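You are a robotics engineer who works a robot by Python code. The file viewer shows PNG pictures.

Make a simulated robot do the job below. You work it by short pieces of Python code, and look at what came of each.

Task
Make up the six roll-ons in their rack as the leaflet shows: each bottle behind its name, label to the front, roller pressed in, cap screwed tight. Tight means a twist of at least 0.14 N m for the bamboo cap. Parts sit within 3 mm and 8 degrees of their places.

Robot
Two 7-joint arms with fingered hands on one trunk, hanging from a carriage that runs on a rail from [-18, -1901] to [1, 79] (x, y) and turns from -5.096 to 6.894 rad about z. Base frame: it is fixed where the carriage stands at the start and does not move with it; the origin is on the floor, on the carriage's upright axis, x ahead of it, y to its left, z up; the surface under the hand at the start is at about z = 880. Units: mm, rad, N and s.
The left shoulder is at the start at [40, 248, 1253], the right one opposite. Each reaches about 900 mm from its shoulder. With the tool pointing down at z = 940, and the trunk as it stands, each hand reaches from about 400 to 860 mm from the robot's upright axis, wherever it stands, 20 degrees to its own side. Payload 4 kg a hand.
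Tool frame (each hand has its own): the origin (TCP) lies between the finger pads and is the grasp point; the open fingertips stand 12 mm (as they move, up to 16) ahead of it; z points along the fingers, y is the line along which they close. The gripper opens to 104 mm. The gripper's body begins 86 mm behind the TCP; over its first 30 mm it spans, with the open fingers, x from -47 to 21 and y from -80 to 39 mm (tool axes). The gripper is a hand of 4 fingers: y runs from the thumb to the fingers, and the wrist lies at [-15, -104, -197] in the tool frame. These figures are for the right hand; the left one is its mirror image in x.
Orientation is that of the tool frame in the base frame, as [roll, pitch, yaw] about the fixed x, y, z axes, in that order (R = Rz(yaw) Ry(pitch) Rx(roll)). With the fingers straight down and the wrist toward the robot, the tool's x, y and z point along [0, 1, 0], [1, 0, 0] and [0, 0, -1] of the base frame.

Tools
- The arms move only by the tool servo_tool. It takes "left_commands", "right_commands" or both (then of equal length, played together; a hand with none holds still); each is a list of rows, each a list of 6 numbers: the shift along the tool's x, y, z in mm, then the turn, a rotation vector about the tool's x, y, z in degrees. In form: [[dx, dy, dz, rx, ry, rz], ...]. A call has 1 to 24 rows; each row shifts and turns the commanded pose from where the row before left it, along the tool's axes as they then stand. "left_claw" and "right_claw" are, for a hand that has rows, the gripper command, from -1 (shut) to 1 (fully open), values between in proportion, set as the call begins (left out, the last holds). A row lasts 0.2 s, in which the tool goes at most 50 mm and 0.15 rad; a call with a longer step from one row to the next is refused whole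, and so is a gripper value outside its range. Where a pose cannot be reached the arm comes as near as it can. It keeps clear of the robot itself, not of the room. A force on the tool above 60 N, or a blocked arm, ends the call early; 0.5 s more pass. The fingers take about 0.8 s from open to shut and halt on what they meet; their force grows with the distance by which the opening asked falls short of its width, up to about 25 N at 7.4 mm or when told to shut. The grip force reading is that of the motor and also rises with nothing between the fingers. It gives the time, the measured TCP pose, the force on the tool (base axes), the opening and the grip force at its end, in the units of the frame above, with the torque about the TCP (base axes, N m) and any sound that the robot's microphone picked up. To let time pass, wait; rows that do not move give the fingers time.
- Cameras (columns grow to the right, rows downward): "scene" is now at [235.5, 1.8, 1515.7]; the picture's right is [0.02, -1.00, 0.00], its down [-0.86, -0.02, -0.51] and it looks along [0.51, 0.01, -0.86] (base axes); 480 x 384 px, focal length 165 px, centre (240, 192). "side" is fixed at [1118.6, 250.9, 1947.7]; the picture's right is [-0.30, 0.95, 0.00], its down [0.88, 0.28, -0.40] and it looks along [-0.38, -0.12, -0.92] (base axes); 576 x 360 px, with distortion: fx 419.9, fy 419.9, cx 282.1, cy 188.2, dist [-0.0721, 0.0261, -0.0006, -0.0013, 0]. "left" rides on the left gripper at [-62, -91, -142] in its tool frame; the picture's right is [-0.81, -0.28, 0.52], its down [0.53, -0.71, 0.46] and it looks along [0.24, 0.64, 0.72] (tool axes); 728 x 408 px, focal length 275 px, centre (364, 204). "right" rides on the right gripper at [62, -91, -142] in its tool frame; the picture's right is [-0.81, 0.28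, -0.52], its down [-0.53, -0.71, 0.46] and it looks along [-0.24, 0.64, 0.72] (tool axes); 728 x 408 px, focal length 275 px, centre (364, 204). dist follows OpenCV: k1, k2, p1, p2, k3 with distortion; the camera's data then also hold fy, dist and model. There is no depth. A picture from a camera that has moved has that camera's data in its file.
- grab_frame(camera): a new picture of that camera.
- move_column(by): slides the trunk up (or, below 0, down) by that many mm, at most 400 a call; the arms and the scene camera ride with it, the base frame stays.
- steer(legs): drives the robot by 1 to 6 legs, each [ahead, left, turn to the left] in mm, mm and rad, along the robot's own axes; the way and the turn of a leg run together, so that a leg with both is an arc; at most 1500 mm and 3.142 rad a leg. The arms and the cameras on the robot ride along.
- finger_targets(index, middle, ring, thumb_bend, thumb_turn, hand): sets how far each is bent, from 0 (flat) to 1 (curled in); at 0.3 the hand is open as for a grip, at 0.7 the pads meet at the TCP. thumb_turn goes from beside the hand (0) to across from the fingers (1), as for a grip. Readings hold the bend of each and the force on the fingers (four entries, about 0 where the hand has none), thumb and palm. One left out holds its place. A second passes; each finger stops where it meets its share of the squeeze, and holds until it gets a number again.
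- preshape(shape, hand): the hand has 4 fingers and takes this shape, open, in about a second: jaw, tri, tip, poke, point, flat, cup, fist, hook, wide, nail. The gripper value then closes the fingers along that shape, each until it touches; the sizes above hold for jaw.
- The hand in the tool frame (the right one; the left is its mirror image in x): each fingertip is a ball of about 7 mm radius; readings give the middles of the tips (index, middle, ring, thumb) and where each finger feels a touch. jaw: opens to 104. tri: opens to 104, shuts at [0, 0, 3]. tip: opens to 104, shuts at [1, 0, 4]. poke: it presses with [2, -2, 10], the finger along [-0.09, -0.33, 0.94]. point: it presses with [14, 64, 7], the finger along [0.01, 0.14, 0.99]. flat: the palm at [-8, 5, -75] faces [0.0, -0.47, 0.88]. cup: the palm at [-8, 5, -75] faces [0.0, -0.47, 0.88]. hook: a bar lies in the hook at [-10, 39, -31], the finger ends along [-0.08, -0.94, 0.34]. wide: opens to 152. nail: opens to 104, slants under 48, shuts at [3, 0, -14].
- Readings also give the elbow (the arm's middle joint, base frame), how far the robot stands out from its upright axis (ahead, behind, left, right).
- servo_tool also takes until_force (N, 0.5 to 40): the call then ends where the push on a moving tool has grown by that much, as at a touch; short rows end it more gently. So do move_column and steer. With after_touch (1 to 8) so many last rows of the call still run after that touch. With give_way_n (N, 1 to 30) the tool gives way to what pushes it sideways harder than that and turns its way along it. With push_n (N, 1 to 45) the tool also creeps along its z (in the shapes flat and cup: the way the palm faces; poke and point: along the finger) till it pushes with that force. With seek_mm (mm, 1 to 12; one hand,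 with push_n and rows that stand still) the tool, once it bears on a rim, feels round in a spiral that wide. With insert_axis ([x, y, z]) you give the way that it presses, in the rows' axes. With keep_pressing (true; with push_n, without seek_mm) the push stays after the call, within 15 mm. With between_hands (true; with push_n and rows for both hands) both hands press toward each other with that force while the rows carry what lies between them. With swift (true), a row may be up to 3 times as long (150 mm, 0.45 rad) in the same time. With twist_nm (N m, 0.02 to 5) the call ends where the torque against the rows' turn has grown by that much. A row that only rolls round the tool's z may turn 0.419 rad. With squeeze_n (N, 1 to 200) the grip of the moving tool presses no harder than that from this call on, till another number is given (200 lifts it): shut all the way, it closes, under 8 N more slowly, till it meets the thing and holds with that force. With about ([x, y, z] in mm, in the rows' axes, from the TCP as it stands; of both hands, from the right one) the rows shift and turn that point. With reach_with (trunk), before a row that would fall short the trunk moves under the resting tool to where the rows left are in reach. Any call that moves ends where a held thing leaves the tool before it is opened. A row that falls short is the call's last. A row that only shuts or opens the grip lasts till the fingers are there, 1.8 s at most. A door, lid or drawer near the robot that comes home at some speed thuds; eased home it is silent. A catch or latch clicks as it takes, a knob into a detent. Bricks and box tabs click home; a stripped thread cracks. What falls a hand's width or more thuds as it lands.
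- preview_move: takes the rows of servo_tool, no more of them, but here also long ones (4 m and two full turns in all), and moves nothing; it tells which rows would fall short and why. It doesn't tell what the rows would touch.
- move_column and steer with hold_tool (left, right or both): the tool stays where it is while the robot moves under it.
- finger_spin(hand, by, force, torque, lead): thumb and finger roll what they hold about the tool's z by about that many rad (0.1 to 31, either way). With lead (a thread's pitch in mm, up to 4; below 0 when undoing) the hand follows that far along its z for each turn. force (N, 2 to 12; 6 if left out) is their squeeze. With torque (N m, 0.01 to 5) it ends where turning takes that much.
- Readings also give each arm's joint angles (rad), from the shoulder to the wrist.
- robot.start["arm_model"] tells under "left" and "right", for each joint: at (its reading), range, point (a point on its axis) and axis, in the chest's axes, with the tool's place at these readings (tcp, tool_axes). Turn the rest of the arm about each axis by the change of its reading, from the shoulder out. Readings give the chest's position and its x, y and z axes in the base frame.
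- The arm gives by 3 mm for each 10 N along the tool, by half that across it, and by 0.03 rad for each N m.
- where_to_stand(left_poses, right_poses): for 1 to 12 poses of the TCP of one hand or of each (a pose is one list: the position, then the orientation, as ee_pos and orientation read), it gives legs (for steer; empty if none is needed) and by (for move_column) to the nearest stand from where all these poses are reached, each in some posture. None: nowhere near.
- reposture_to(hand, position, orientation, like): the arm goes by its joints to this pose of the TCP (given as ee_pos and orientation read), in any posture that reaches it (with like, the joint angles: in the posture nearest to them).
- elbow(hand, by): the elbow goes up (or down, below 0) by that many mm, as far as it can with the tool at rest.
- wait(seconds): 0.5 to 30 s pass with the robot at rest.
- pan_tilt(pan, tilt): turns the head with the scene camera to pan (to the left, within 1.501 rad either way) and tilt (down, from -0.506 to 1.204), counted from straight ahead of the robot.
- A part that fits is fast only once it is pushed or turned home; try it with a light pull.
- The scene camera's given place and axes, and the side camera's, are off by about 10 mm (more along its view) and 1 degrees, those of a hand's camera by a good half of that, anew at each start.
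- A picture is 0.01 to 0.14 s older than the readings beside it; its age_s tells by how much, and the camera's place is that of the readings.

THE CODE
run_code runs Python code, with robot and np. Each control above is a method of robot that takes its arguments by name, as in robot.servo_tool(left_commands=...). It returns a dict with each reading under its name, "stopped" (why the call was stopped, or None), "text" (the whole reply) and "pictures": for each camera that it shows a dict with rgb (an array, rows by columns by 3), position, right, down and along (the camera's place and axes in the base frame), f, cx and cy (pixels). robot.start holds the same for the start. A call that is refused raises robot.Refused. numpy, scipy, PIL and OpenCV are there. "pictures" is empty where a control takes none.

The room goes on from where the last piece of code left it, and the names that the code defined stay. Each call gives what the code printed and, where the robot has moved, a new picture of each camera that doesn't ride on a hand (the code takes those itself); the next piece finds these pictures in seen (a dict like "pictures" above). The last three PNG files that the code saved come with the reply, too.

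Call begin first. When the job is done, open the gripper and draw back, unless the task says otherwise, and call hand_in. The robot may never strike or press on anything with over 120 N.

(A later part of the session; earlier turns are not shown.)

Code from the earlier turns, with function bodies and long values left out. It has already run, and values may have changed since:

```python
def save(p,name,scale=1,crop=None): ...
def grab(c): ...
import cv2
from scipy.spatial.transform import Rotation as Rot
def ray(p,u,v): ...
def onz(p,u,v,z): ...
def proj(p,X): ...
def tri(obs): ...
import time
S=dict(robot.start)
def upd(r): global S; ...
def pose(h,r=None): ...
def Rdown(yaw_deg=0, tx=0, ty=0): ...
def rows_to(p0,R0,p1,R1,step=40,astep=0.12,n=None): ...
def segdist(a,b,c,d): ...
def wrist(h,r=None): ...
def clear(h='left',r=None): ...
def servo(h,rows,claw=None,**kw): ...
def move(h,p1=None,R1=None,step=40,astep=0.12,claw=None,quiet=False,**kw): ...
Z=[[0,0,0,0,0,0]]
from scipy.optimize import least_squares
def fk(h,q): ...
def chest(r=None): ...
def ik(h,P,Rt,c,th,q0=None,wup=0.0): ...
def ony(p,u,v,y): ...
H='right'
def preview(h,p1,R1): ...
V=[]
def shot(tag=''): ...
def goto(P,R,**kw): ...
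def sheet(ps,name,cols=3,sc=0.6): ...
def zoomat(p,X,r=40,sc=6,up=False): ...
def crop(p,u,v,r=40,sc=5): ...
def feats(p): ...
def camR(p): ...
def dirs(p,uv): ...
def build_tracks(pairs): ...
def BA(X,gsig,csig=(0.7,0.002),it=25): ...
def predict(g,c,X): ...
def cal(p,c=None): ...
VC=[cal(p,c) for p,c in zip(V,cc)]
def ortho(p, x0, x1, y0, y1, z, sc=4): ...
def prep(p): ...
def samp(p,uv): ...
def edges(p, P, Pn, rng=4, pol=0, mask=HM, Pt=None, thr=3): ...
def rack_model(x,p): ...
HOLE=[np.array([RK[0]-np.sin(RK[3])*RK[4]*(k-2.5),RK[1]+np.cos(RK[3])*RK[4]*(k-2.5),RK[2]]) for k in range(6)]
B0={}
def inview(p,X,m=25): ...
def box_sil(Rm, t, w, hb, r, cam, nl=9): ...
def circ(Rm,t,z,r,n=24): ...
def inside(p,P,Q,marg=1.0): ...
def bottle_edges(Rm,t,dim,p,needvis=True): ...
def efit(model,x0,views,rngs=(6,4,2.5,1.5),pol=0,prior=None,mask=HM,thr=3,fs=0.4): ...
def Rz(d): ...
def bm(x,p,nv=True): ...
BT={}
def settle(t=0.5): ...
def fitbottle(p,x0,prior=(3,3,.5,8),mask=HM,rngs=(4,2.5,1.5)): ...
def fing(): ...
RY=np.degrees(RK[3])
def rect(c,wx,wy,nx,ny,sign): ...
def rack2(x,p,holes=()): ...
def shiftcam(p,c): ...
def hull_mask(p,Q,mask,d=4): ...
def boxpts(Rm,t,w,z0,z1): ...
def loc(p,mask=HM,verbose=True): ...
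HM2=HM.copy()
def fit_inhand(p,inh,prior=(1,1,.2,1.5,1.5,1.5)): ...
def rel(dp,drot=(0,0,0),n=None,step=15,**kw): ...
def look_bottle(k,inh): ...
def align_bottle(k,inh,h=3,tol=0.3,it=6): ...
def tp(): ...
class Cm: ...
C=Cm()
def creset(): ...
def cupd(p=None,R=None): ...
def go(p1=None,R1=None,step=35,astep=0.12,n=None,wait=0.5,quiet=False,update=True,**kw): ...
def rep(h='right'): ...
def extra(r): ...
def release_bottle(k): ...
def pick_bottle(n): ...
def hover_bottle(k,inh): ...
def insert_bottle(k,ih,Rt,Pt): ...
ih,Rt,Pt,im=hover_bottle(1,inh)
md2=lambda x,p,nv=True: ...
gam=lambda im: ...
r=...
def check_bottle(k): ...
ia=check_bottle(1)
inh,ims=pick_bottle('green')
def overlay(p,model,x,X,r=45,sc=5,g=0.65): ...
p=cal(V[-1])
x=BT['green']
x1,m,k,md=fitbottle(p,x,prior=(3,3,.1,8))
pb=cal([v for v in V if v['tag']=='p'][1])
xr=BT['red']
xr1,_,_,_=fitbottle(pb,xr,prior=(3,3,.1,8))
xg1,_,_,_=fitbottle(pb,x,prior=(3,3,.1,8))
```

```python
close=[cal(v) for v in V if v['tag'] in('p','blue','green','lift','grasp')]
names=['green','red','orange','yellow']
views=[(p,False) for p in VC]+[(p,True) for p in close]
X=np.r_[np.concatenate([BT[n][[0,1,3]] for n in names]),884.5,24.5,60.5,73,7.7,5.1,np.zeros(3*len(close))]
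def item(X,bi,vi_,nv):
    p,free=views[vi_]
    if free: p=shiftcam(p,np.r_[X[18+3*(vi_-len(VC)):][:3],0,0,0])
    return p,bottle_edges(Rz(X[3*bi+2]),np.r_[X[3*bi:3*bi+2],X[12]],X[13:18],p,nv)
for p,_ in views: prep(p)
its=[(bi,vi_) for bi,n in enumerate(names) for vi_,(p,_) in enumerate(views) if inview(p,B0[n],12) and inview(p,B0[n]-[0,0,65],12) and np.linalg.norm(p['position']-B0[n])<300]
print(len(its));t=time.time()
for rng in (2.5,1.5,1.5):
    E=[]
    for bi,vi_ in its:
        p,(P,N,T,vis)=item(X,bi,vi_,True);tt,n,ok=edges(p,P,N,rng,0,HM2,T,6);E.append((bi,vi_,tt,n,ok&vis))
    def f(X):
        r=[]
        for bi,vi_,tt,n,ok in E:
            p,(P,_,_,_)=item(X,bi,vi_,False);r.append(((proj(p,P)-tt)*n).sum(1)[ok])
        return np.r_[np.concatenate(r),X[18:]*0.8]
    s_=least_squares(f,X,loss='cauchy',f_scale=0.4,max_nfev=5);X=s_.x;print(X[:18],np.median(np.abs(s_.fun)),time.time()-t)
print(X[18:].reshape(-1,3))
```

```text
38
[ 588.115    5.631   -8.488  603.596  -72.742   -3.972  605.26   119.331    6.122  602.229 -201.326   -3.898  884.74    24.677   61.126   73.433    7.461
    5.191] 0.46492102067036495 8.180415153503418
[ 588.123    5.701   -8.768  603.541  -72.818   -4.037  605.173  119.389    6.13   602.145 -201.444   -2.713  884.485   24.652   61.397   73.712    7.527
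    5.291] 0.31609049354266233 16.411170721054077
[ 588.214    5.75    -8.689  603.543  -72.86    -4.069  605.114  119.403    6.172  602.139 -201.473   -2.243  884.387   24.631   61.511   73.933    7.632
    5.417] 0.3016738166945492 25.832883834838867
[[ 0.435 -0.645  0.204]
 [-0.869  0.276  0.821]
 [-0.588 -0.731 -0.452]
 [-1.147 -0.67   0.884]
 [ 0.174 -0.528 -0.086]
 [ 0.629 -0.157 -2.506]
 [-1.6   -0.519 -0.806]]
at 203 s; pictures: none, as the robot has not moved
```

```python
DIM=[24.7,61.3,73.7,7.6,5.3]
for i,n in enumerate(names): BT[n][[0,1,3]]=X[3*i:3*i+3]
def pick_bottle(n,via=True):
    x=BT[n]
    if via: go([690,120,1040],Rdown(5),quiet=True);go([x[0],x[1],1035],Rdown(x[3]),quiet=True)
    go([x[0],x[1],1000],Rdown(x[3]),quiet=True)
    p=cal(shot(n));x1,m,k,md=fitbottle(p,x,prior=(3,3,.1,.5));print(n,x[:4],'->',x1,m,k)
    assert np.linalg.norm(x1[:2]-x[:2])<3
    i0=overlay(p,md,x1,x1[:3]+[0,0,40],50,4)
    tgt=x[:2]+Rz(x[3])[:2,0]*0.8
    go([*tgt,968],step=20,quiet=True);go([*tgt,955],step=20,quiet=True)
    r=go([*tgt,934.5],step=10,until_force=4);assert not r['stopped']
    servo(H,Z*3,-1,squeeze_n=6);servo(H,Z*3,-1,squeeze_n=14);rep();fing()
    p=cal(shot('grasp'));p0,R0=pose(H)
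    x2,m,k,md=fitbottle(p,[x[0],x[1],p0[2]-(0.5*(p0[2]+C.p[2])-884.5),x[3]],prior=(3,3,.1,1),mask=HM2);print(x2,m,k)
    i1=overlay(p,md,x2,x2[:3]+[0,0,40],50,4)
    inh=(R0.T@(x2[:3]-p0),R0.T@Rz(x2[3]));print(inh[0])
    go(C.p+[0,0,20],step=10,wait=0,quiet=True);go([*C.p[:2],1045],step=30)
    return inh,[i0,i1]
inh,ims=pick_bottle('green',False)
ih,Rt,Pt,im=hover_bottle(2,inh);fing()
sheet(ims+[cv2.resize(im,(400,400))],'a.png',3,1)
```

```text
green [588.214   5.75  884.339  -8.689] -> [588.905   5.258 884.349  -8.385] 0.15191097836093176 [47]
t=207.8 p=[589.1   6.  933. ] yaw=-8.6 z=[0.003 0.001] F=[-0.04, -0.13, -0.17] T=[0.02, -0.02, 0.01] w=47.0 g=0.1 clr=250
t=210.7 p=[589.3   5.9 933.1] yaw=-8.6 z=[0.003 0.001] F=[0.24, -0.29, 0.03] T=[-0.02, 0.02, -0.01] w=17.4 g=14.0 clr=250
   tips [[9.2, 16.3, 5.1], [-8.6, 15.5, 3.4], [-24.6, -3.1, -65.3], [-0.2, -20.3, 2.6]] ff [7.3, 7.0, 0.0, 0.0, 13.9, 0.1] {'right_touch': [[8.8, 10.7, 5.2], [-9.2, 10.8, 4.9], None, [-0.5, -14.6, 2.5]]}
[586.877   5.083 883.883  -8.709] 0.08848644529086458 [19]
[-1.221 -2.4   49.21 ]
t=213.2 p=[ 588.3    6.6 1043.7] yaw=-8.6 z=[0.003 0.001] F=[0.13, 0.18, -0.7] T=[0.01, 0.02, 0.0] w=17.5 g=13.7 clr=269
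t=219.1 p=[718.  372.5 979.6] yaw=-0.6 z=[0.002 0.001] F=[-0.43, 0.33, -0.75] T=[-0.01, 0.0, -0.03] w=17.4 g=14.3 clr=129
   inhand [ 0.796 -0.749  0.005  0.361 -0.436  2.027] 0.09 [25]
   inhand [ 0.052 -0.141  0.    -0.188 -0.077  0.105] 0.08 [25]
[-0.716 -3.489 49.199] [-0.564  0.321 -2.203]
   err [-0.06  3.04  7.98] [ 0.44  0.3  -0.07] read [721.1 373.6 973. ] true [721.8 374.5 973.3]
   err [0.15 0.49 5.96] [0.3  0.28 0.03] read [721.9 372.4 971.4] true [722.  372.  971.3]
   err [0.47 0.01 3.15] [ 0.35  0.29 -0.06] read [722.5 372.6 968.2] true [722.3 371.5 968.4]
   tips [[9.0, 14.5, 4.3], [-8.9, 15.0, 4.0], [-25.1, -4.0, -66.2], [-0.3, -20.6, 3.3]] ff [7.6, 6.6, 0.0, 0.1, 14.3, 0.0] {'right_touch': [[8.8, 11.0, 3.8], [-8.8, 11.2, 3.8], None, [0.0, -14.9, 3.2]]}
at 222 s; pictures: scene, side, a.png
```

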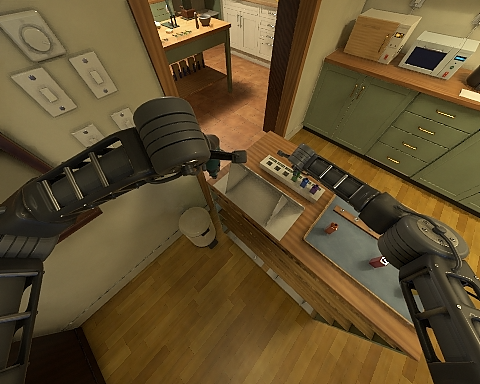

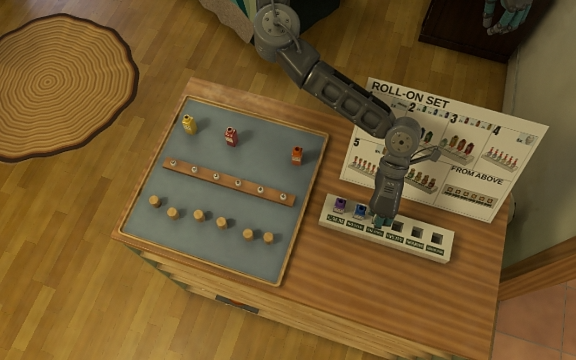

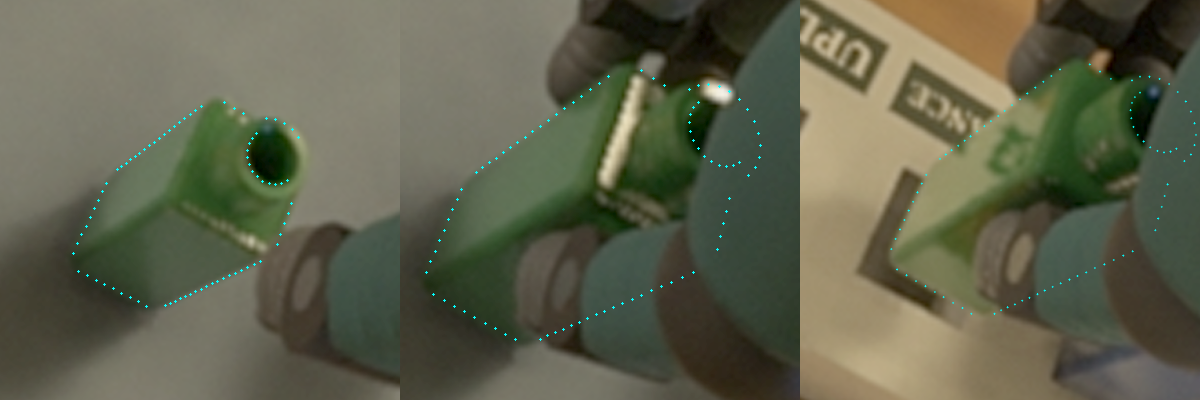

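```python
def insert_bottle(k,ih,Rt,Pt):
    r=go(Pt+[0,0,-7],Rt,step=2,until_force=3.5)
    e,a,q=look_bottle(k,ih)
    if r['stopped']: return False
    r=go(Pt+[0,0,-31],Rt,step=3,until_force=5)
    e,a,q=look_bottle(k,ih)
    return e[2]<-23
ok=insert_bottle(2,ih,Rt,Pt);print(ok);fing()
save(gam(crop(V[-1],345,265,70,5)),'b.png')
```

```text
t=224.5 p=[722.2 371.9 959.3] yaw=1.3 z=[0.008 0.009] F=[-0.44, 1.11, -0.41] T=[-0.01, 0.0, -0.04] w=18.6 g=14.1 clr=125
   err [ 1.49  0.23 -6.29] [ 0.1  -0.17 -0.17] read [722.2 371.9 959.3] true [722.9 371.9 959. ]
   STOP stopped in row 9 (right hand): the force on the tool changed by as much as was asked; the commanded pose now lies on the row's line, as far along as the tool got
t=227.5 p=[722.1 372.1 939.2] yaw=1.3 z=[0.01  0.009] F=[-0.48, 0.76, 0.51] T=[-0.02, 0.0, -0.03] w=18.8 g=14.1 clr=117
   err [  0.68  -1.11 -26.05] [-0.08 -0.29 -0.27] read [722.1 372.1 939.2] true [722.  370.7 939.3]
True
   tips [[9.0, 14.5, 4.3], [-9.0, 14.1, 3.6], [-25.1, -4.0, -66.2], [1.0, -20.7, 2.5]] ff [7.8, 6.6, 0.1, 0.0, 14.4, 0.0] {'right_touch': [[9.0, 10.6, 4.0], [-8.3, 9.8, 4.4], None, [0.6, -16.2, 2.7]]}
at 228 s; pictures: scene, side, b.png
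```

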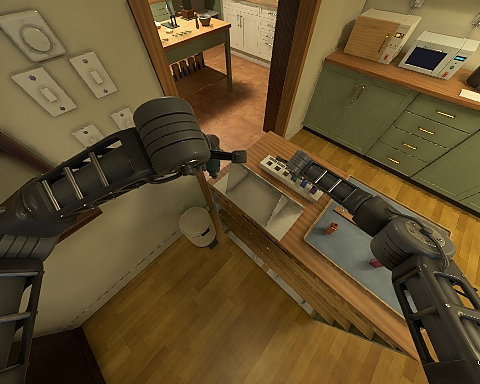

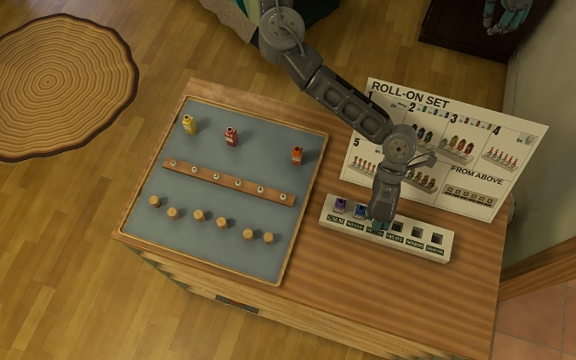

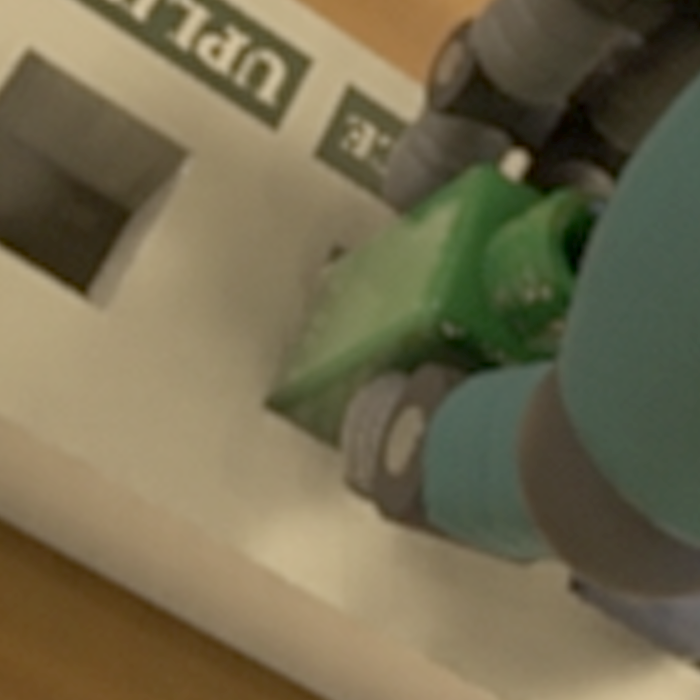

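```python
def turn(th):
    C_=np.array(S['chest axes']);cur=np.arctan2(C_[0,1],C_[0,0])
    if abs(th-cur)<0.05: return
    r=upd(robot.steer(legs=[[0,0,float(th-cur)]],hold_tool='right'));settle();creset();print('turn',r['stopped'],S['robot x, y, heading'],S['chest position']);rep()
release_bottle(2);pa=shot('after')
inh,ims=pick_bottle('yellow')
go([700,150,1045],Rdown(2),quiet=True);turn(1.17)
ih,Rt,Pt,im=hover_bottle(3,inh);fing()
sheet(ims+[cv2.resize(im,(400,400))],'a.png',3,1)
```

```text
t=229.3 p=[722.9 371.  939.4] yaw=1.3 z=[0.01  0.009] F=[0.06, 0.48, 0.46] T=[0.02, 0.0, -0.02] w=48.0 g=0.0 clr=117
t=231.0 p=[722.2 371.6 983.6] yaw=1.3 z=[0.01  0.009] F=[-0.02, 0.45, 0.47] T=[0.01, 0.03, 0.0] w=47.8 g=0.0 clr=136
   (reanchor) [ 3.061 -1.327  4.6  ]
yellow [ 602.139 -201.473  885.754   -2.243] -> [ 601.996 -199.285  885.73    -3.553] 0.11703767403114536 [57]
t=243.3 p=[ 603.9 -202.2  932.5] yaw=-2.2 z=[-0.001 -0.004] F=[-0.13, -0.11, -0.7] T=[-0.04, 0.0, -0.03] w=47.8 g=0.0 clr=470
t=246.1 p=[ 603.8 -202.2  932.2] yaw=-2.2 z=[-0.001 -0.004] F=[-0.19, 0.03, 0.13] T=[0.01, -0.01, -0.06] w=20.0 g=13.8 clr=470
   tips [[8.2, 17.2, 4.0], [-8.5, 16.9, 4.3], [-25.3, -4.7, -64.9], [-0.2, -19.4, 4.4]] ff [6.8, 6.2, 0.0, 0.0, 13.0, 0.0] {'right_touch': [[9.4, 13.2, 3.6], [-8.6, 12.1, 4.4], None, [0.0, -14.2, 3.7]]}
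[ 602.316 -200.792  883.553   -2.649] 0.12727045797519576 [28]
[ 1.546 -1.507 48.642]
t=248.6 p=[ 602.6 -200.6 1042.8] yaw=-2.2 z=[-0.001 -0.004] F=[0.02, 0.18, -0.79] T=[-0.02, 0.0, 0.04] w=20.0 g=14.0 clr=478
turn None [-1.5, 70.8, 1.173] [-0.9, 71.6, 1316.2]
t=256.9 p=[ 700.3  152.3 1043.2] yaw=2.4 z=[ 0.002 -0.002] F=[-0.09, -0.16, -0.65] T=[-0.01, 0.01, 0.01] w=19.0 g=13.7 clr=212
t=262.0 p=[717.5 424.4 980.9] yaw=-0.6 z=[-0.005  0.003] F=[-0.02, 0.18, -0.68] T=[0.0, 0.03, 0.0] w=18.9 g=14.0 clr=154
   inhand [-0.274  0.441 -0.024 -1.751 -1.782 -0.906] 0.11 [25]
   inhand [ 0.146 -0.132 -0.004 -0.186 -0.197 -0.027] 0.1 [26]
[-0.277  0.435 48.659] [-1.743 -1.975  0.454]
   err [-0.67 -1.89 11.16] [-0.28 -0.14  0.21] read [719.3 422.1 975.5] true [719.5 420.6 975.9]
   err [0.77 1.52 4.48] [-0.31 -0.12  0.14] read [720.4 423.  969.4] true [721.  424.  969.2]
   err [ 0.26 -1.93  4.06] [-0.39 -0.09  0.12] read [720.7 421.6 969.2] true [720.5 420.6 968.8]
   tips [[8.2, 17.1, 3.5], [-8.5, 16.9, 4.3], [-25.3, -4.7, -64.9], [0.0, -19.0, 2.8]] ff [7.6, 5.9, 0.0, 0.1, 13.4, 0.1] {'right_touch': [[8.0, 12.3, 3.9], [-8.6, 11.8, 4.4], None, [0.3, -13.8, 2.7]]}
at 265 s; pictures: scene, side, a.png
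```

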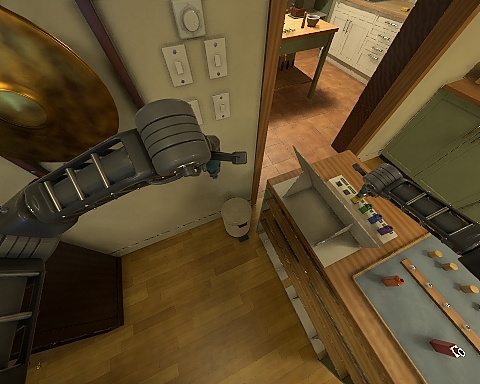

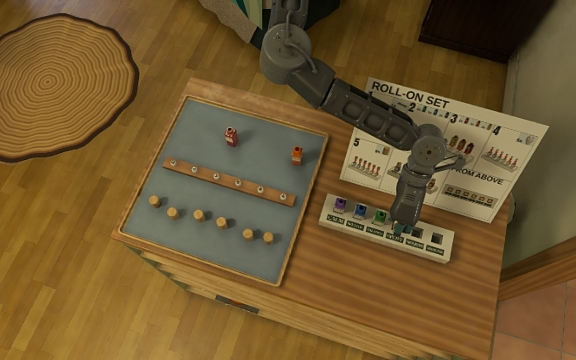

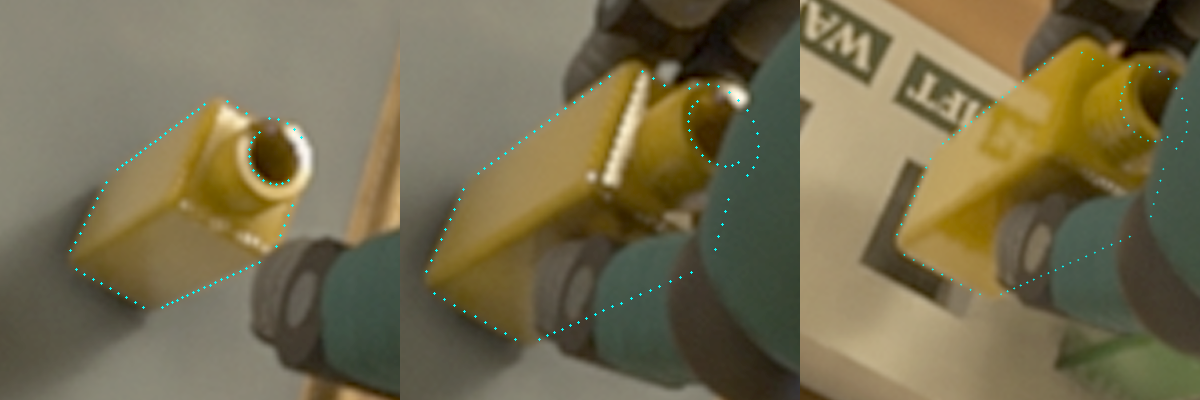

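```python
HM3=np.full((408,728),255,np.uint8)
poly=np.array([(1092,235),(990,262),(850,225),(700,185),(660,190),(640,260),(612,322),(590,360),(580,392),(545,394),(515,402),(512,430),(522,452),(560,485),(640,480),(725,410),(790,500),(875,560),(880,612),(1092,612)])/1.5
cv2.fillPoly(HM3,[poly.astype(np.int32)],0);HM3=cv2.erode(HM3,np.ones((5,5),np.uint8))
def bottle_edges(Rm,t,dim,p,needvis=True):
    w,hb,ht,rn,ri=dim
    P,N,T,v=box_sil(Rm,t,w,hb,1.5,p['position'])
    P2,N2,T2,d=circ(Rm,t,ht,rn);P3,N3,T3,d3=circ(Rm,t,ht,ri)
    if needvis:
        v&=~inside(p,P,np.vstack([P2,circ(Rm,t,hb,rn)[0]]),1.5)
        corners=np.array([[a*w/2,b*w/2,z] for a in(-1,1) for b in(-1,1) for z in(0,hb)])@Rm.T+t
        v2=~inside(p,P2,corners,1.0)
        v3=((p['position']-P3)*d3).sum(1)>-20
    else: v2=v3=np.ones(24,bool)
    return np.vstack([P,P2,P3]),np.vstack([N,N2,N3]),np.vstack([T,T2,T3]),np.r_[v,v2,v3]
def fit_inhand(ps,inh,prior=(1,1,.2,1.5,1.5,1.5),rngs=(4,3,2,1.5)):
    ps=ps if isinstance(ps,list) else [ps]
    def mk(x):
        dR=Rot.from_rotvec(np.radians(x[3:])).as_matrix();return dR@inh[0]+x[:3],dR@inh[1]
    def md(x,p,nv=True):
        p0,R0=pose('right',p['S']);t,Rm=mk(x);return bottle_edges(R0@Rm,p0+R0@t,DIM,p,nv)
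    x,m,k=efit(md,np.zeros(6),ps,rngs=rngs,prior=prior,mask=HM3)
    p=ps[0];p0,R0=pose('right',p['S']);o=mk(x)
    print('   inhand',o[0],Rot.from_matrix(Rdown(0)@o[1]).as_rotvec(degrees=True),round(m,2),k);return o,overlay(p,md,x,p0+R0@[0,0,20],55,5)
p=cal(V[-4])
o1,im1=fit_inhand(p,(np.array([0.5,-0.7,47.5]),Rdown(0).T),prior=(1.5,1.5,2,1,1,1.5))
o2,im2=fit_inhand([cal(v) for v in V[-4:]],o1,prior=(1.5,1.5,2,2,2,2),rngs=(2,1.5))
sheet([im1,im2],'a.png',2,1.2)
```

```text
inhand [ 0.962 -1.67  44.233] [-0.76  -0.202 -0.199] 0.12 [44]
   inhand [ 1.189 -2.213 43.358] [-0.988 -0.375 -0.429] 0.22 [45, 9, 14, 15]
at 265 s; pictures: a.png
```

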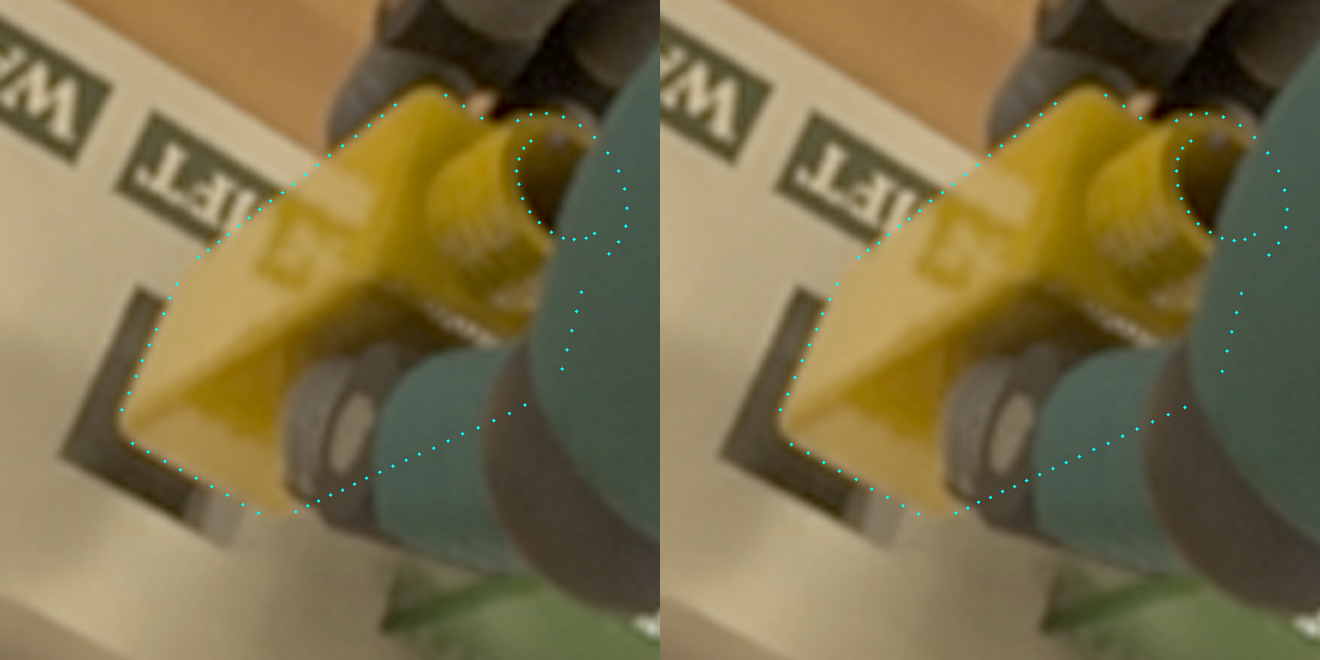

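```python
pc=cal(V[-1]);p0,R0=pose(H,V[-1]['S']);CAMT=R0.T@(pc['position']-p0);print(CAMT)
def rescale(o,z):
    d=o[0]-CAMT;return CAMT+d*(z-CAMT[2])/d[2],o[1]
def hover2(k,ih):
    Rt=Rz(RY)@ih[1].T;Pt=HOLE[k]-Rt@ih[0]
    for h in (7,5.5,4):
        go(Pt+[0,0,h],Rt,quiet=True,update=False);e,a,q=look_bottle(k,ih);cupd(q['tp'],q['tR'])
    return Rt,Pt
ih=rescale(o1,47.8);print(ih[0])
Rt,Pt=hover2(3,ih)
ok=insert_bottle(3,ih,Rt,Pt);print(ok);fing()
save(gam(crop(V[-1],345,265,70,5)),'b.png')
```

```text
[  66.381  -92.755 -144.026]
[-0.277  0.056 47.8  ]
   err [0.08 0.11 7.07] [ 0.12  0.16 -0.03] read [719.7 422.6 971.1] true [719.4 423.1 971. ]
   err [ 0.91 -0.78  6.27] [ 0.04  0.22 -0.02] read [720. 423. 971.] true [720.3 422.3 970.2]
   err [ 0.89 -1.69  4.1 ] [0.08 0.25 0.02] read [720.2 421.8 967.7] true [720.3 421.3 968. ]
t=270.1 p=[720.5 422.4 956.9] yaw=-0.6 z=[-0.005  0.015] F=[0.25, -0.2, -0.66] T=[-0.02, -0.01, 0.02] w=19.8 g=13.7 clr=144
   err [ 0.45 -1.65 -7.59] [0.1  0.15 0.01] read [720.5 422.4 956.9] true [719.8 421.4 956.3]
   STOP stopped in row 9 (right hand): the force on the tool changed by as much as was asked; the commanded pose now lies on the row's line, as far along as the tool got
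t=273.0 p=[718.7 423.3 937.8] yaw=-0.6 z=[-0.005  0.015] F=[1.49, -1.11, 1.59] T=[-0.03, -0.02, 0.0] w=20.2 g=14.1 clr=138
   err [ -1.16  -0.63 -25.71] [ 0.15  0.08 -0.05] read [718.7 423.3 937.8] true [718.1 422.3 938.2]
True
   tips [[7.8, 16.4, 3.4], [-8.8, 17.1, 3.5], [-25.3, -4.7, -64.9], [0.0, -19.0, 2.8]] ff [7.8, 7.0, 0.1, 0.0, 13.5, 0.0] {'right_touch': [[7.9, 12.2, 4.1], [-8.3, 12.3, 4.3], None, [-0.4, -13.7, 2.9]]}
at 273 s; pictures: scene, side, b.png
```

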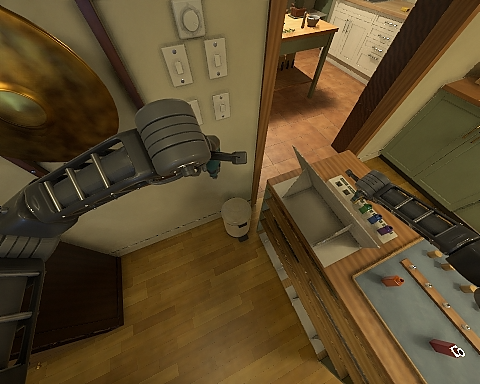

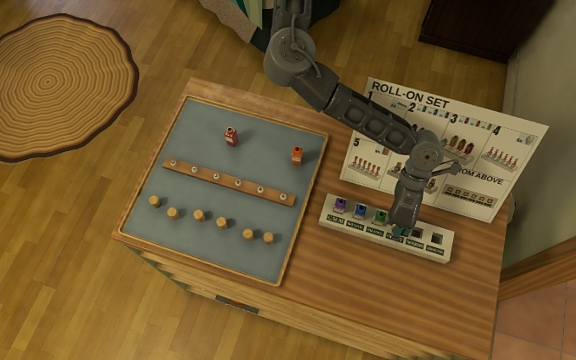

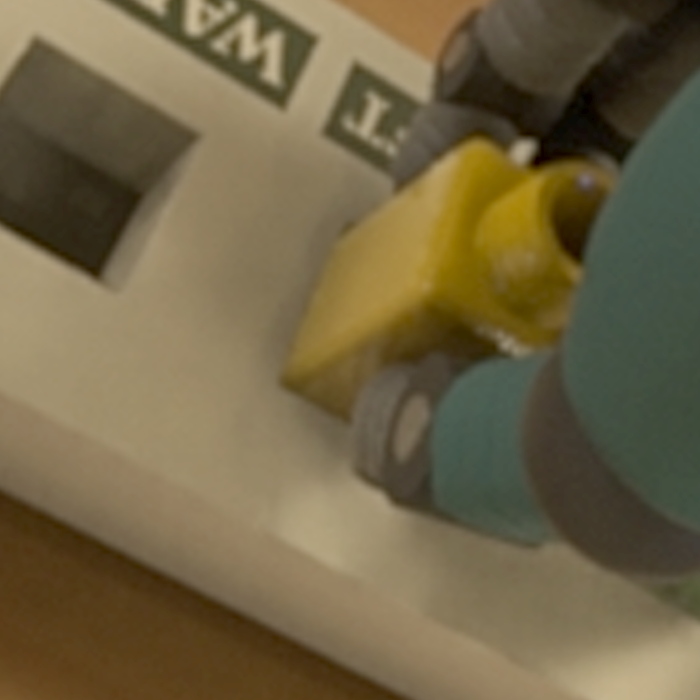

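```python
def hover_bottle(k,inh):
    go([700,150,1045],Rdown(2),quiet=True);turn(1.2);go([*HOLE[k][:2],1040],Rdown(RY),quiet=True)
    go(HOLE[k]+[0,0,50+14],step=20)
    p=cal(shot('h'));o,im=fit_inhand(p,(np.array([0.5,-1.5,inh[0][2]-3]),Rdown(0).T),prior=(1.5,1.5,2,1.5,1.5,2.5))
    ih=rescale(o,inh[0][2]-0.5);print(ih[0])
    Rt,Pt=hover2(k,ih)
    return ih,Rt,Pt,im
release_bottle(3);pa=shot('after')
go([700,150,1045],Rdown(2),quiet=True);turn(0.8)
inh,ims=pick_bottle('orange')
ih,Rt,Pt,im=hover_bottle(4,inh);fing()
sheet(ims+[cv2.resize(im,(400,400))],'a.png',3,1)
```

```text
t=274.8 p=[719.6 423.8 937.6] yaw=-0.6 z=[-0.005  0.015] F=[0.52, -0.48, 0.35] T=[0.01, 0.02, 0.01] w=47.3 g=0.0 clr=138
t=276.6 p=[719.1 423.5 982.1] yaw=-0.6 z=[-0.005  0.015] F=[0.21, 0.28, 0.07] T=[-0.01, 0.03, 0.02] w=47.3 g=0.3 clr=154
turn None [1.7, 71.6, 0.802] [0.0, 71.4, 1329.1]
t=284.3 p=[ 700.4  151.  1046.7] yaw=1.8 z=[ 0.001 -0.005] F=[-0.45, 0.23, -0.07] T=[0.01, 0.0, -0.02] w=47.3 g=0.0 clr=214
orange [605.114 119.403 885.104   6.172] -> [605.284 119.887 885.122   5.928] 0.1147492664343265 [54]
t=292.4 p=[605.5 119.4 935.5] yaw=6.2 z=[0.003 0.004] F=[-0.1, 0.43, 0.17] T=[-0.02, -0.02, -0.01] w=47.2 g=0.1 clr=170
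t=295.1 p=[605.5 119.4 935.3] yaw=6.2 z=[0.003 0.004] F=[-0.34, -0.13, -0.17] T=[-0.02, -0.01, -0.03] w=21.4 g=14.2 clr=170
   tips [[9.8, 17.0, 4.6], [-8.5, 16.8, 2.7], [-24.7, -4.8, -65.2], [0.1, -17.6, 3.2]] ff [6.4, 6.1, 0.0, 0.0, 12.4, 0.1] {'right_touch': [[8.5, 12.4, 4.1], [-9.1, 12.9, 3.3], None, [-0.5, -12.9, 2.8]]}
[605.198 119.807 884.829   5.671] 0.11272699327005381 [28]
[ 0.235 -0.437 50.471]
t=297.7 p=[ 605.2  119.7 1045.1] yaw=6.2 z=[0.005 0.005] F=[0.23, 0.02, -0.88] T=[-0.01, 0.02, -0.02] w=21.4 g=14.2 clr=197
turn None [2.0, 69.3, 1.195] [1.1, 71.0, 1330.0]
t=303.4 p=[ 701.2  145.1 1044. ] yaw=1.6 z=[-0.005  0.001] F=[0.09, -0.17, -0.52] T=[-0.03, -0.01, -0.01] w=20.5 g=14.3 clr=217
t=308.0 p=[718.2 476.8 980.3] yaw=-0.7 z=[-0.002 -0.002] F=[-0.12, -0.28, -0.23] T=[0.01, 0.01, 0.01] w=20.4 g=13.6 clr=140
   inhand [ 0.468 -3.422 45.423] [-0.582  0.444 -0.927] 0.11 [48]
[-1.115 -1.277 49.971]
   err [ 1.05 -0.26  8.14] [ 0.02 -0.06 -0.03] read [720.8 476.2 974.1] true [721.6 475.8 974.2]
   err [-1.32  1.22  6.07] [ 0.02 -0.1  -0.06] read [718.7 476.4 972. ] true [719.2 477.2 972.1]
   err [1.71 0.37 2.42] [ 0.02 -0.07 -0.11] read [721.  476.3 968.6] true [722.3 476.4 968.5]
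   tips [[9.8, 17.0, 4.6], [-9.3, 17.2, 4.2], [-24.9, -3.9, -66.2], [-0.2, -18.3, 3.2]] ff [6.8, 5.7, 0.1, 0.0, 12.7, 0.0] {'right_touch': [[8.6, 12.1, 4.5], [-8.9, 12.5, 4.3], None, [-0.1, -12.8, 2.9]]}
at 311 s; pictures: scene, side, a.png
```

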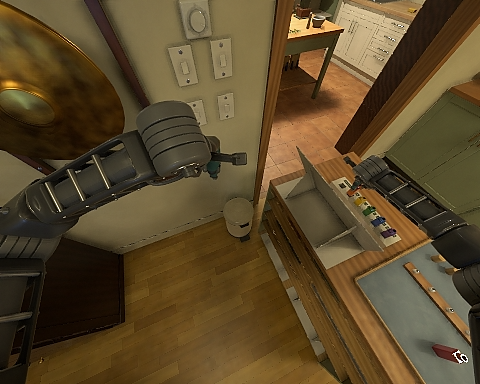

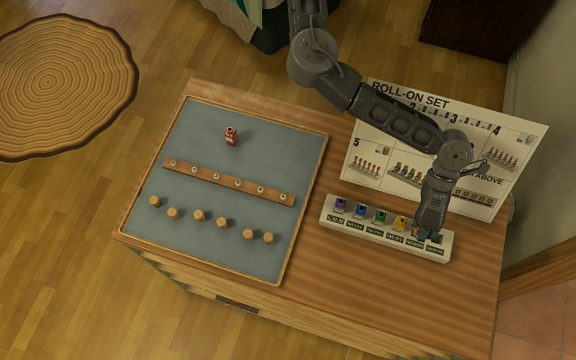

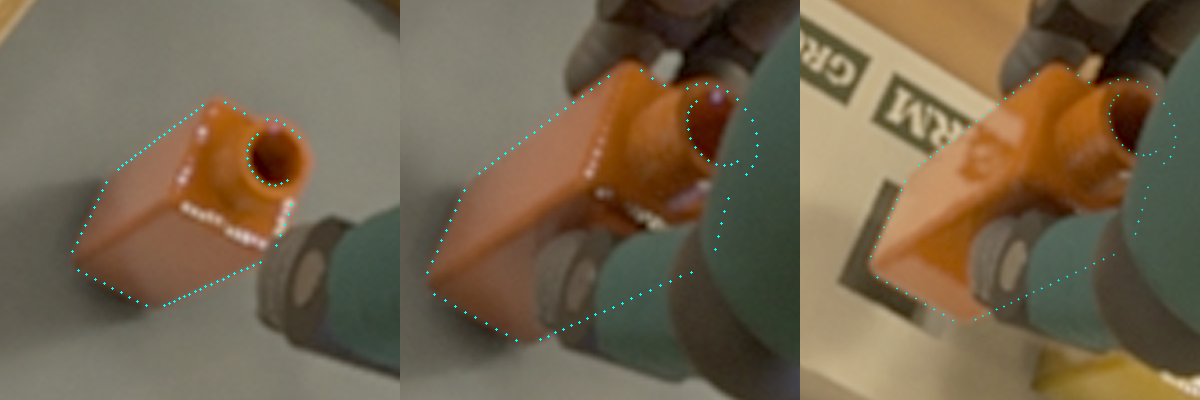

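```python
ok=insert_bottle(4,ih,Rt,Pt);print(ok);fing()
save(gam(crop(V[-1],345,265,70,5)),'b.png')
if ok:
    release_bottle(4);pa=shot('after')
    go([700,150,1045],Rdown(2),quiet=True);turn(0.8)
    inh,ims=pick_bottle('red')
    go([700,150,1045],Rdown(2),quiet=True);turn(1.28)
    sheet(ims,'a.png',2,1);print(S['left_ee_pos'])
```

```text
t=313.4 p=[721.7 475.8 957.9] yaw=0.1 z=[0.009 0.011] F=[0.4, -0.02, -0.63] T=[0.01, 0.0, -0.01] w=20.3 g=14.1 clr=134
   err [ 0.65  0.61 -8.87] [ 0.08 -0.07 -0.14] read [721.7 475.8 957.9] true [721.2 476.6 957.2]
   STOP stopped in row 8 (right hand): the force on the tool changed by as much as was asked; the commanded pose now lies on the row's line, as far along as the tool got
t=316.0 p=[721.5 476.3 942. ] yaw=0.1 z=[0.009 0.011] F=[-0.22, -0.58, 0.55] T=[0.0, -0.03, -0.01] w=21.0 g=13.6 clr=124
   err [  1.81  -0.24 -23.33] [ 0.06 -0.1  -0.18] read [721.5 476.3 942. ] true [722.4 475.7 942.7]
True
   tips [[9.2, 16.8, 2.7], [-7.9, 17.5, 3.2], [-24.9, -3.9, -66.2], [0.0, -19.2, 3.2]] ff [7.6, 5.8, 0.1, 0.0, 13.1, 0.0] {'right_touch': [[9.3, 11.9, 3.7], [-8.7, 11.6, 2.7], None, [0.4, -13.7, 2.9]]}
t=317.8 p=[721.2 476.7 941.8] yaw=0.1 z=[0.009 0.011] F=[0.27, -0.35, 0.19] T=[-0.02, 0.01, 0.0] w=47.1 g=0.0 clr=124
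t=319.5 p=[720.5 476.6 988.5] yaw=0.1 z=[0.009 0.011] F=[0.0, -0.01, -0.3] T=[0.01, -0.03, 0.02] w=47.1 g=0.1 clr=145
turn None [-1.3, 71.9, 0.801] [0.9, 71.1, 1333.5]
t=328.0 p=[ 700.1  151.  1043.9] yaw=1.8 z=[0.    0.003] F=[-0.15, 0.37, -0.19] T=[0.01, 0.0, -0.03] w=47.1 g=0.0 clr=213
red [603.543 -72.86  884.584  -4.069] -> [604.436 -72.123 884.549  -4.326] 0.15206746534023896 [51]
t=337.1 p=[604.1 -72.6 935.9] yaw=-3.8 z=[ 0.    -0.002] F=[0.12, 0.12, 0.44] T=[0.03, -0.01, -0.02] w=47.1 g=0.0 clr=338
t=339.8 p=[604.1 -72.6 935.8] yaw=-3.8 z=[ 0.    -0.002] F=[0.28, 0.02, 0.06] T=[0.02, 0.0, -0.02] w=21.0 g=14.3 clr=338
   tips [[8.1, 18.1, 3.9], [-9.2, 17.2, 3.8], [-25.4, -4.4, -65.0], [1.1, -18.3, 3.2]] ff [6.4, 7.6, 0.0, 0.1, 14.2, 0.0] {'right_touch': [[8.5, 13.0, 4.5], [-9.4, 12.2, 4.4], None, [0.1, -13.3, 3.4]]}
[603.549 -72.247 885.048  -5.434] 0.1044490159893664 [28]
[ 0.417 -0.603 50.751]
t=342.3 p=[ 604.1  -73.5 1045.7] yaw=-3.9 z=[-0.002 -0.001] F=[-0.15, -0.16, -0.93] T=[-0.01, -0.01, 0.0] w=21.0 g=14.2 clr=354
turn None [4.2, 72.1, 1.279] [1.0, 71.6, 1324.7]
t=349.7 p=[ 700.   153.5 1044.9] yaw=2.2 z=[-0.003 -0.002] F=[-0.08, 0.08, -0.88] T=[-0.02, 0.0, -0.01] w=20.4 g=14.0 clr=212
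[90.7, 586.4, 1250.4]
at 350 s; pictures: scene, side, b.png, a.png
```

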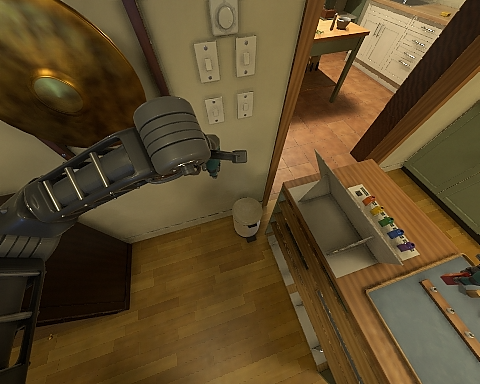

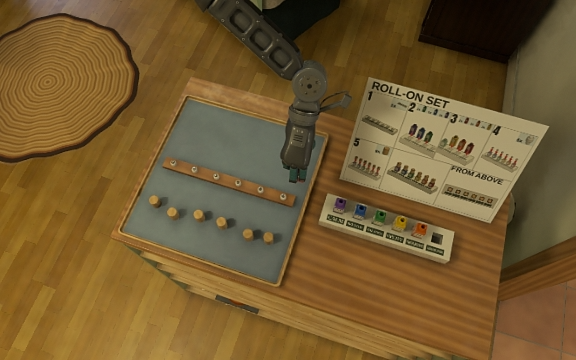

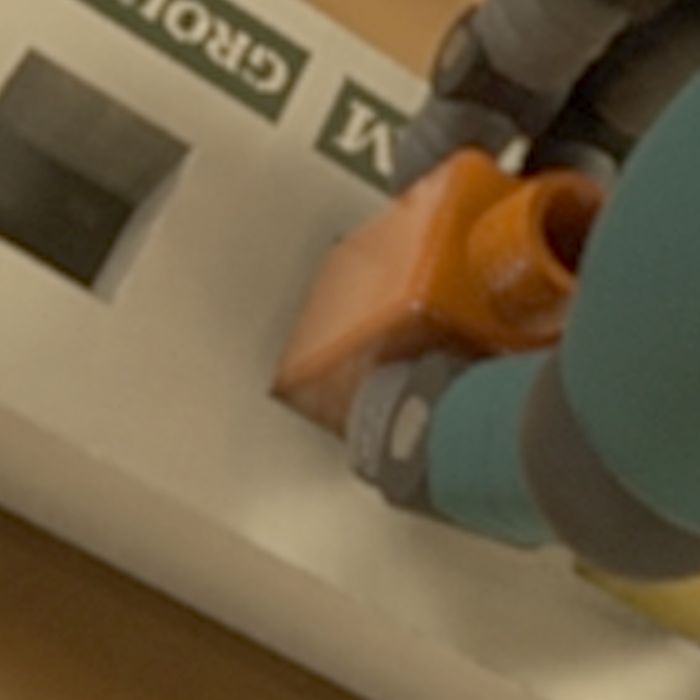

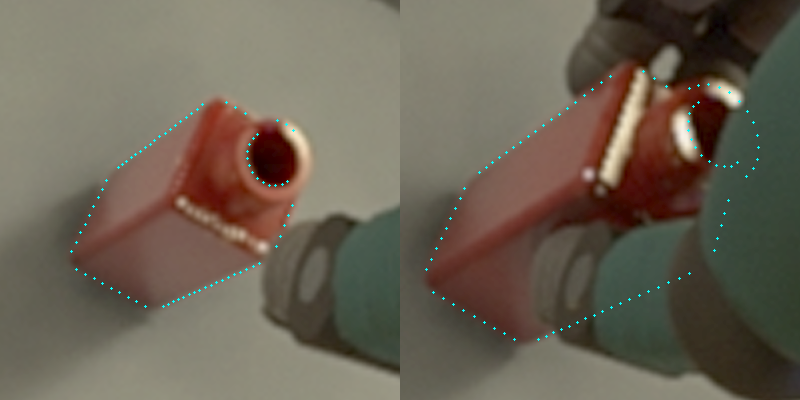

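```python
k=5
go([*HOLE[k][:2],1040],Rdown(RY));go(HOLE[k]+[0,0,50+14],step=20)
p=cal(shot('h'));o,im=fit_inhand(p,(np.array([0.5,-1.5,inh[0][2]-3]),Rdown(0).T),prior=(1.5,1.5,2,1.5,1.5,2.5))
ih=rescale(o,inh[0][2]-0.5);print(ih[0])
Rt,Pt=hover2(k,ih);rep();print(S['right_joint angles']);save(im,'a.png')
```

```text
t=352.9 p=[ 721.2  524.7 1040.4] yaw=-0.4 z=[-0.001  0.   ] F=[-0.12, -0.03, -0.91] T=[0.03, 0.0, -0.04] w=20.2 g=14.1 clr=153
t=354.5 p=[720.1 528.8 979.9] yaw=-0.4 z=[-0.001  0.   ] F=[-0.14, 0.23, -0.66] T=[-0.01, -0.03, 0.0] w=20.3 g=14.0 clr=124
   inhand [ 2.353 -2.307 48.721] [-0.556 -0.35  -2.632] 0.1 [46]
[ 1.845 -1.588 50.251]
   err [-0.63  1.68  7.52] [-0.04  0.03 -0.37] read [721.6 527.1 973.9] true [721.8 526.8 973.8]
   err [ 1.27 -2.43  7.27] [-0.1   0.04 -0.3 ] read [722.3 525.4 973.4] true [723.7 522.7 973.6]
   err [0.54 0.78 3.06] [ 0.05 -0.08  0.04] read [721.7 526.8 969.1] true [722.9 525.8 969.4]
t=357.9 p=[721.7 526.8 969.1] yaw=2.0 z=[-0.005  0.011] F=[-0.09, -0.18, -0.93] T=[-0.02, -0.04, -0.01] w=20.4 g=14.1 clr=125
[1.086, 0.894, -1.194, 1.058, -2.473, 1.321, -1.63]
at 358 s; pictures: scene, side, a.png
```

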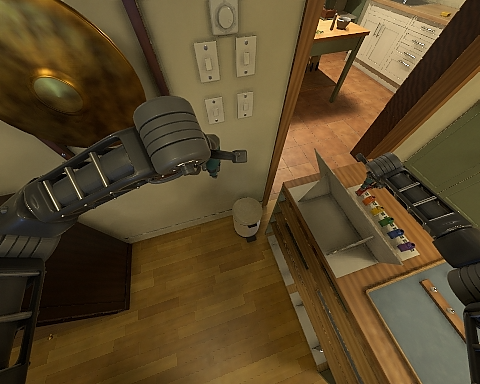

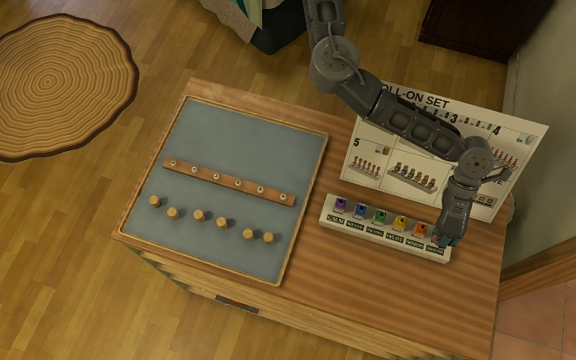

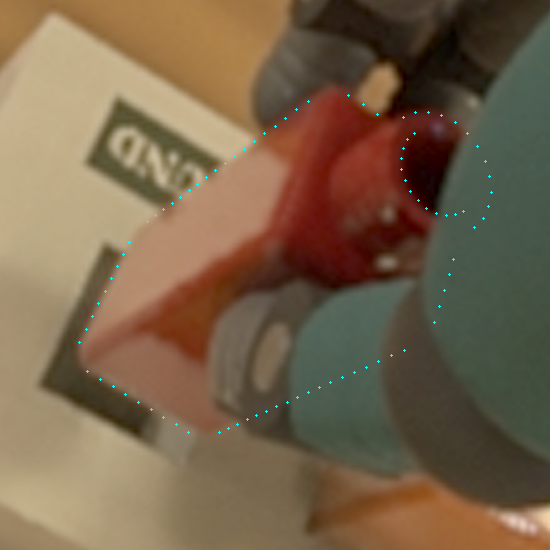

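```python
a0=gam(crop(V[-1],345,265,60,5))
ok=insert_bottle(5,ih,Rt,Pt);print(ok);fing()
sheet([a0,gam(crop(V[-1],345,265,60,5))],'b.png',2,1)
```

```text
t=359.9 p=[722.  526.  959.1] yaw=2.0 z=[-0.005  0.011] F=[0.14, 0.74, -1.02] T=[0.0, -0.01, 0.01] w=20.3 g=13.9 clr=120
   err [ 0.35  0.18 -7.23] [ 0.06 -0.08 -0.01] read [722.  526.  959.1] true [722.7 525.2 959.1]
   STOP stopped in row 8 (right hand): the force on the tool changed by as much as was asked; the commanded pose now lies on the row's line, as far along as the tool got
t=362.6 p=[722.6 525.1 942.7] yaw=2.0 z=[-0.005  0.012] F=[-0.24, 1.9, 1.31] T=[0.09, 0.0, -0.02] w=20.1 g=13.7 clr=113
   err [  1.01  -0.58 -22.38] [ 0.1  -0.08  0.12] read [722.6 525.1 942.7] true [723.3 524.4 943.9]
False
   tips [[7.9, 17.2, 2.9], [-8.1, 16.7, 3.1], [-26.0, -5.2, -65.6], [1.3, -19.1, 2.8]] ff [5.7, 7.3, 0.0, 0.0, 13.6, 0.0] {'right_touch': [[9.1, 12.0, 2.8], [-7.5, 12.2, 3.5], None, [0.0, -14.2, 3.3]]}
at 363 s; pictures: scene, side, b.png
```

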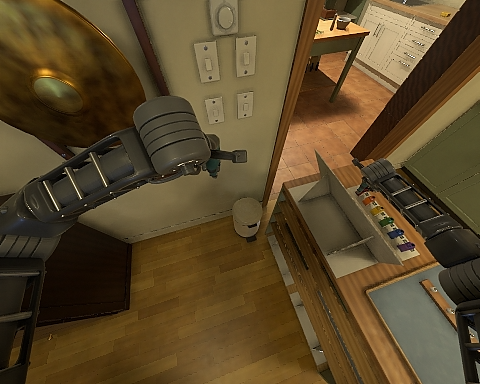

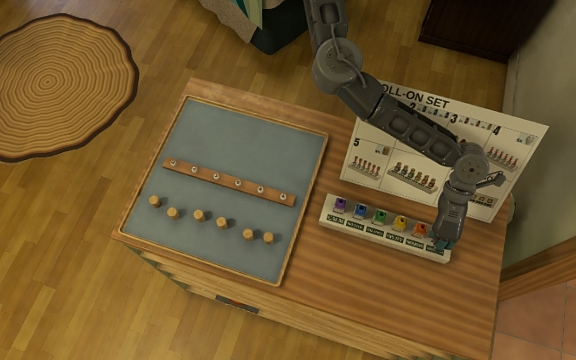

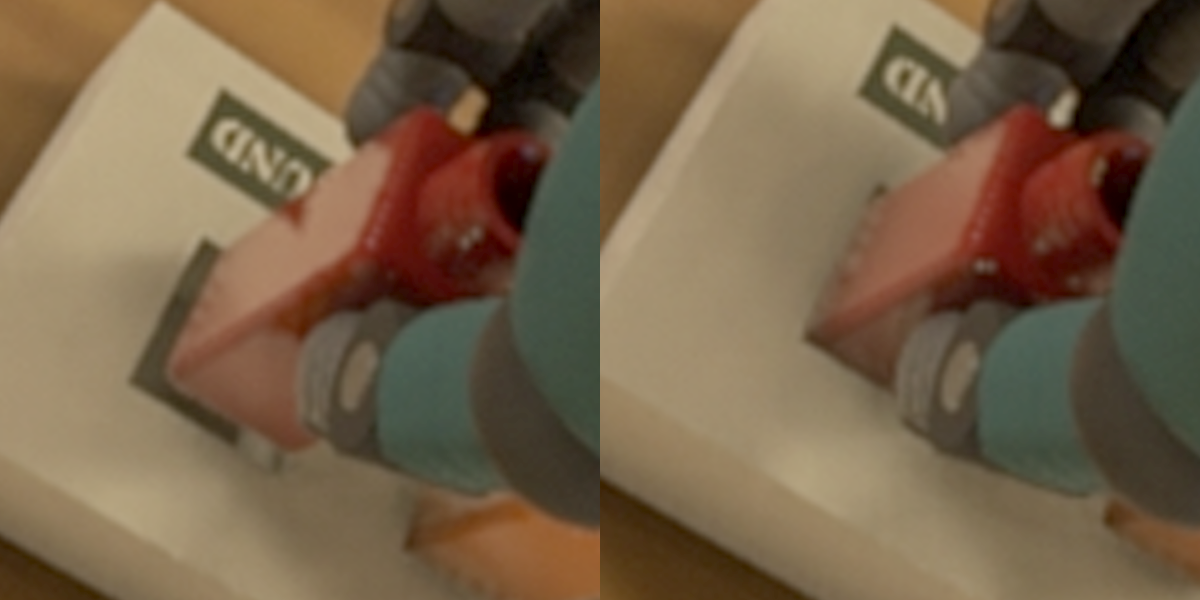

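```python
go(C.p+[0,1.3,0]);r=go(C.p+[0,0,-6],step=1.5,until_force=5);e,a,q=look_bottle(5,ih)
release_bottle(5)
upd(robot.preshape(shape='tip',hand='right'));servo(H,Z*4,-0.3)
NV=[]
for P,yw in [([735,510,1020],20),([760,450,1020],0),([730,400,1020],40),([770,350,1020],10),([730,300,1015],10),([770,250,1020],20),([725,210,1015],10),([690,230,1025],35)]:
    go(P,Rdown(yw),quiet=True);q=loc(cal(shot('neck')));NV.append(q)
rep();sheet(NV,'a.png',3,0.62)
```

```text
t=363.6 p=[722.2 525.4 941.9] yaw=2.1 z=[-0.006  0.013] F=[0.49, 1.37, 0.54] T=[0.01, 0.0, 0.01] w=20.1 g=14.3 clr=113
   STOP stopped in row 4 (right hand): the force on the tool changed by as much as was asked; the commanded pose now lies on the row's line, as far along as the tool got
t=365.4 p=[721.4 527.7 942.4] yaw=2.1 z=[-0.006  0.013] F=[0.59, 0.51, 0.91] T=[0.01, -0.01, 0.03] w=20.1 g=14.1 clr=112
   err [ -1.15   0.34 -24.32] [0.17 0.   0.19] read [721.4 527.7 942.4] true [721.2 525.3 942. ]
t=367.2 p=[721.7 526.9 941.3] yaw=2.1 z=[-0.006  0.013] F=[-0.07, 0.13, 0.38] T=[0.02, -0.01, 0.0] w=47.8 g=0.0 clr=108
t=369.0 p=[721.2 527.8 987.3] yaw=2.1 z=[-0.006  0.013] F=[0.13, -0.33, 0.05] T=[-0.01, -0.01, -0.02] w=47.8 g=0.1 clr=131
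   loc [ 0.35 -0.17 -0.24 -0.35 -0.36  2.43] med 0.11 84
   loc [ 0.43  0.72  0.1   1.55 -0.38  1.24] med 0.09 162
   loc [ 0.73 -0.48  0.02 -0.34  0.15  0.57] med 0.07 104
   loc [ 0.62 -0.13  0.05 -0.55  0.41  1.09] med 0.11 181
   loc [-0.37  0.68  0.24  0.29  0.89  0.79] med 0.06 130
   loc [ 0.32 -1.15  0.06 -1.1  -0.39  0.22] med 0.1 187
   loc [ 0.63  0.01  0.18 -0.88 -0.64  1.73] med 0.08 125
   loc [ 0.28  0.73  0.02  0.92 -0.16  0.75] med 0.1 94
t=386.4 p=[ 688.8  231.  1023.7] yaw=35.1 z=[ 0.004 -0.001] F=[-0.32, -0.22, -0.05] T=[0.01, 0.02, -0.01] w=35.6 g=0.0 clr=200
at 386 s; pictures: scene, side, a.png
```

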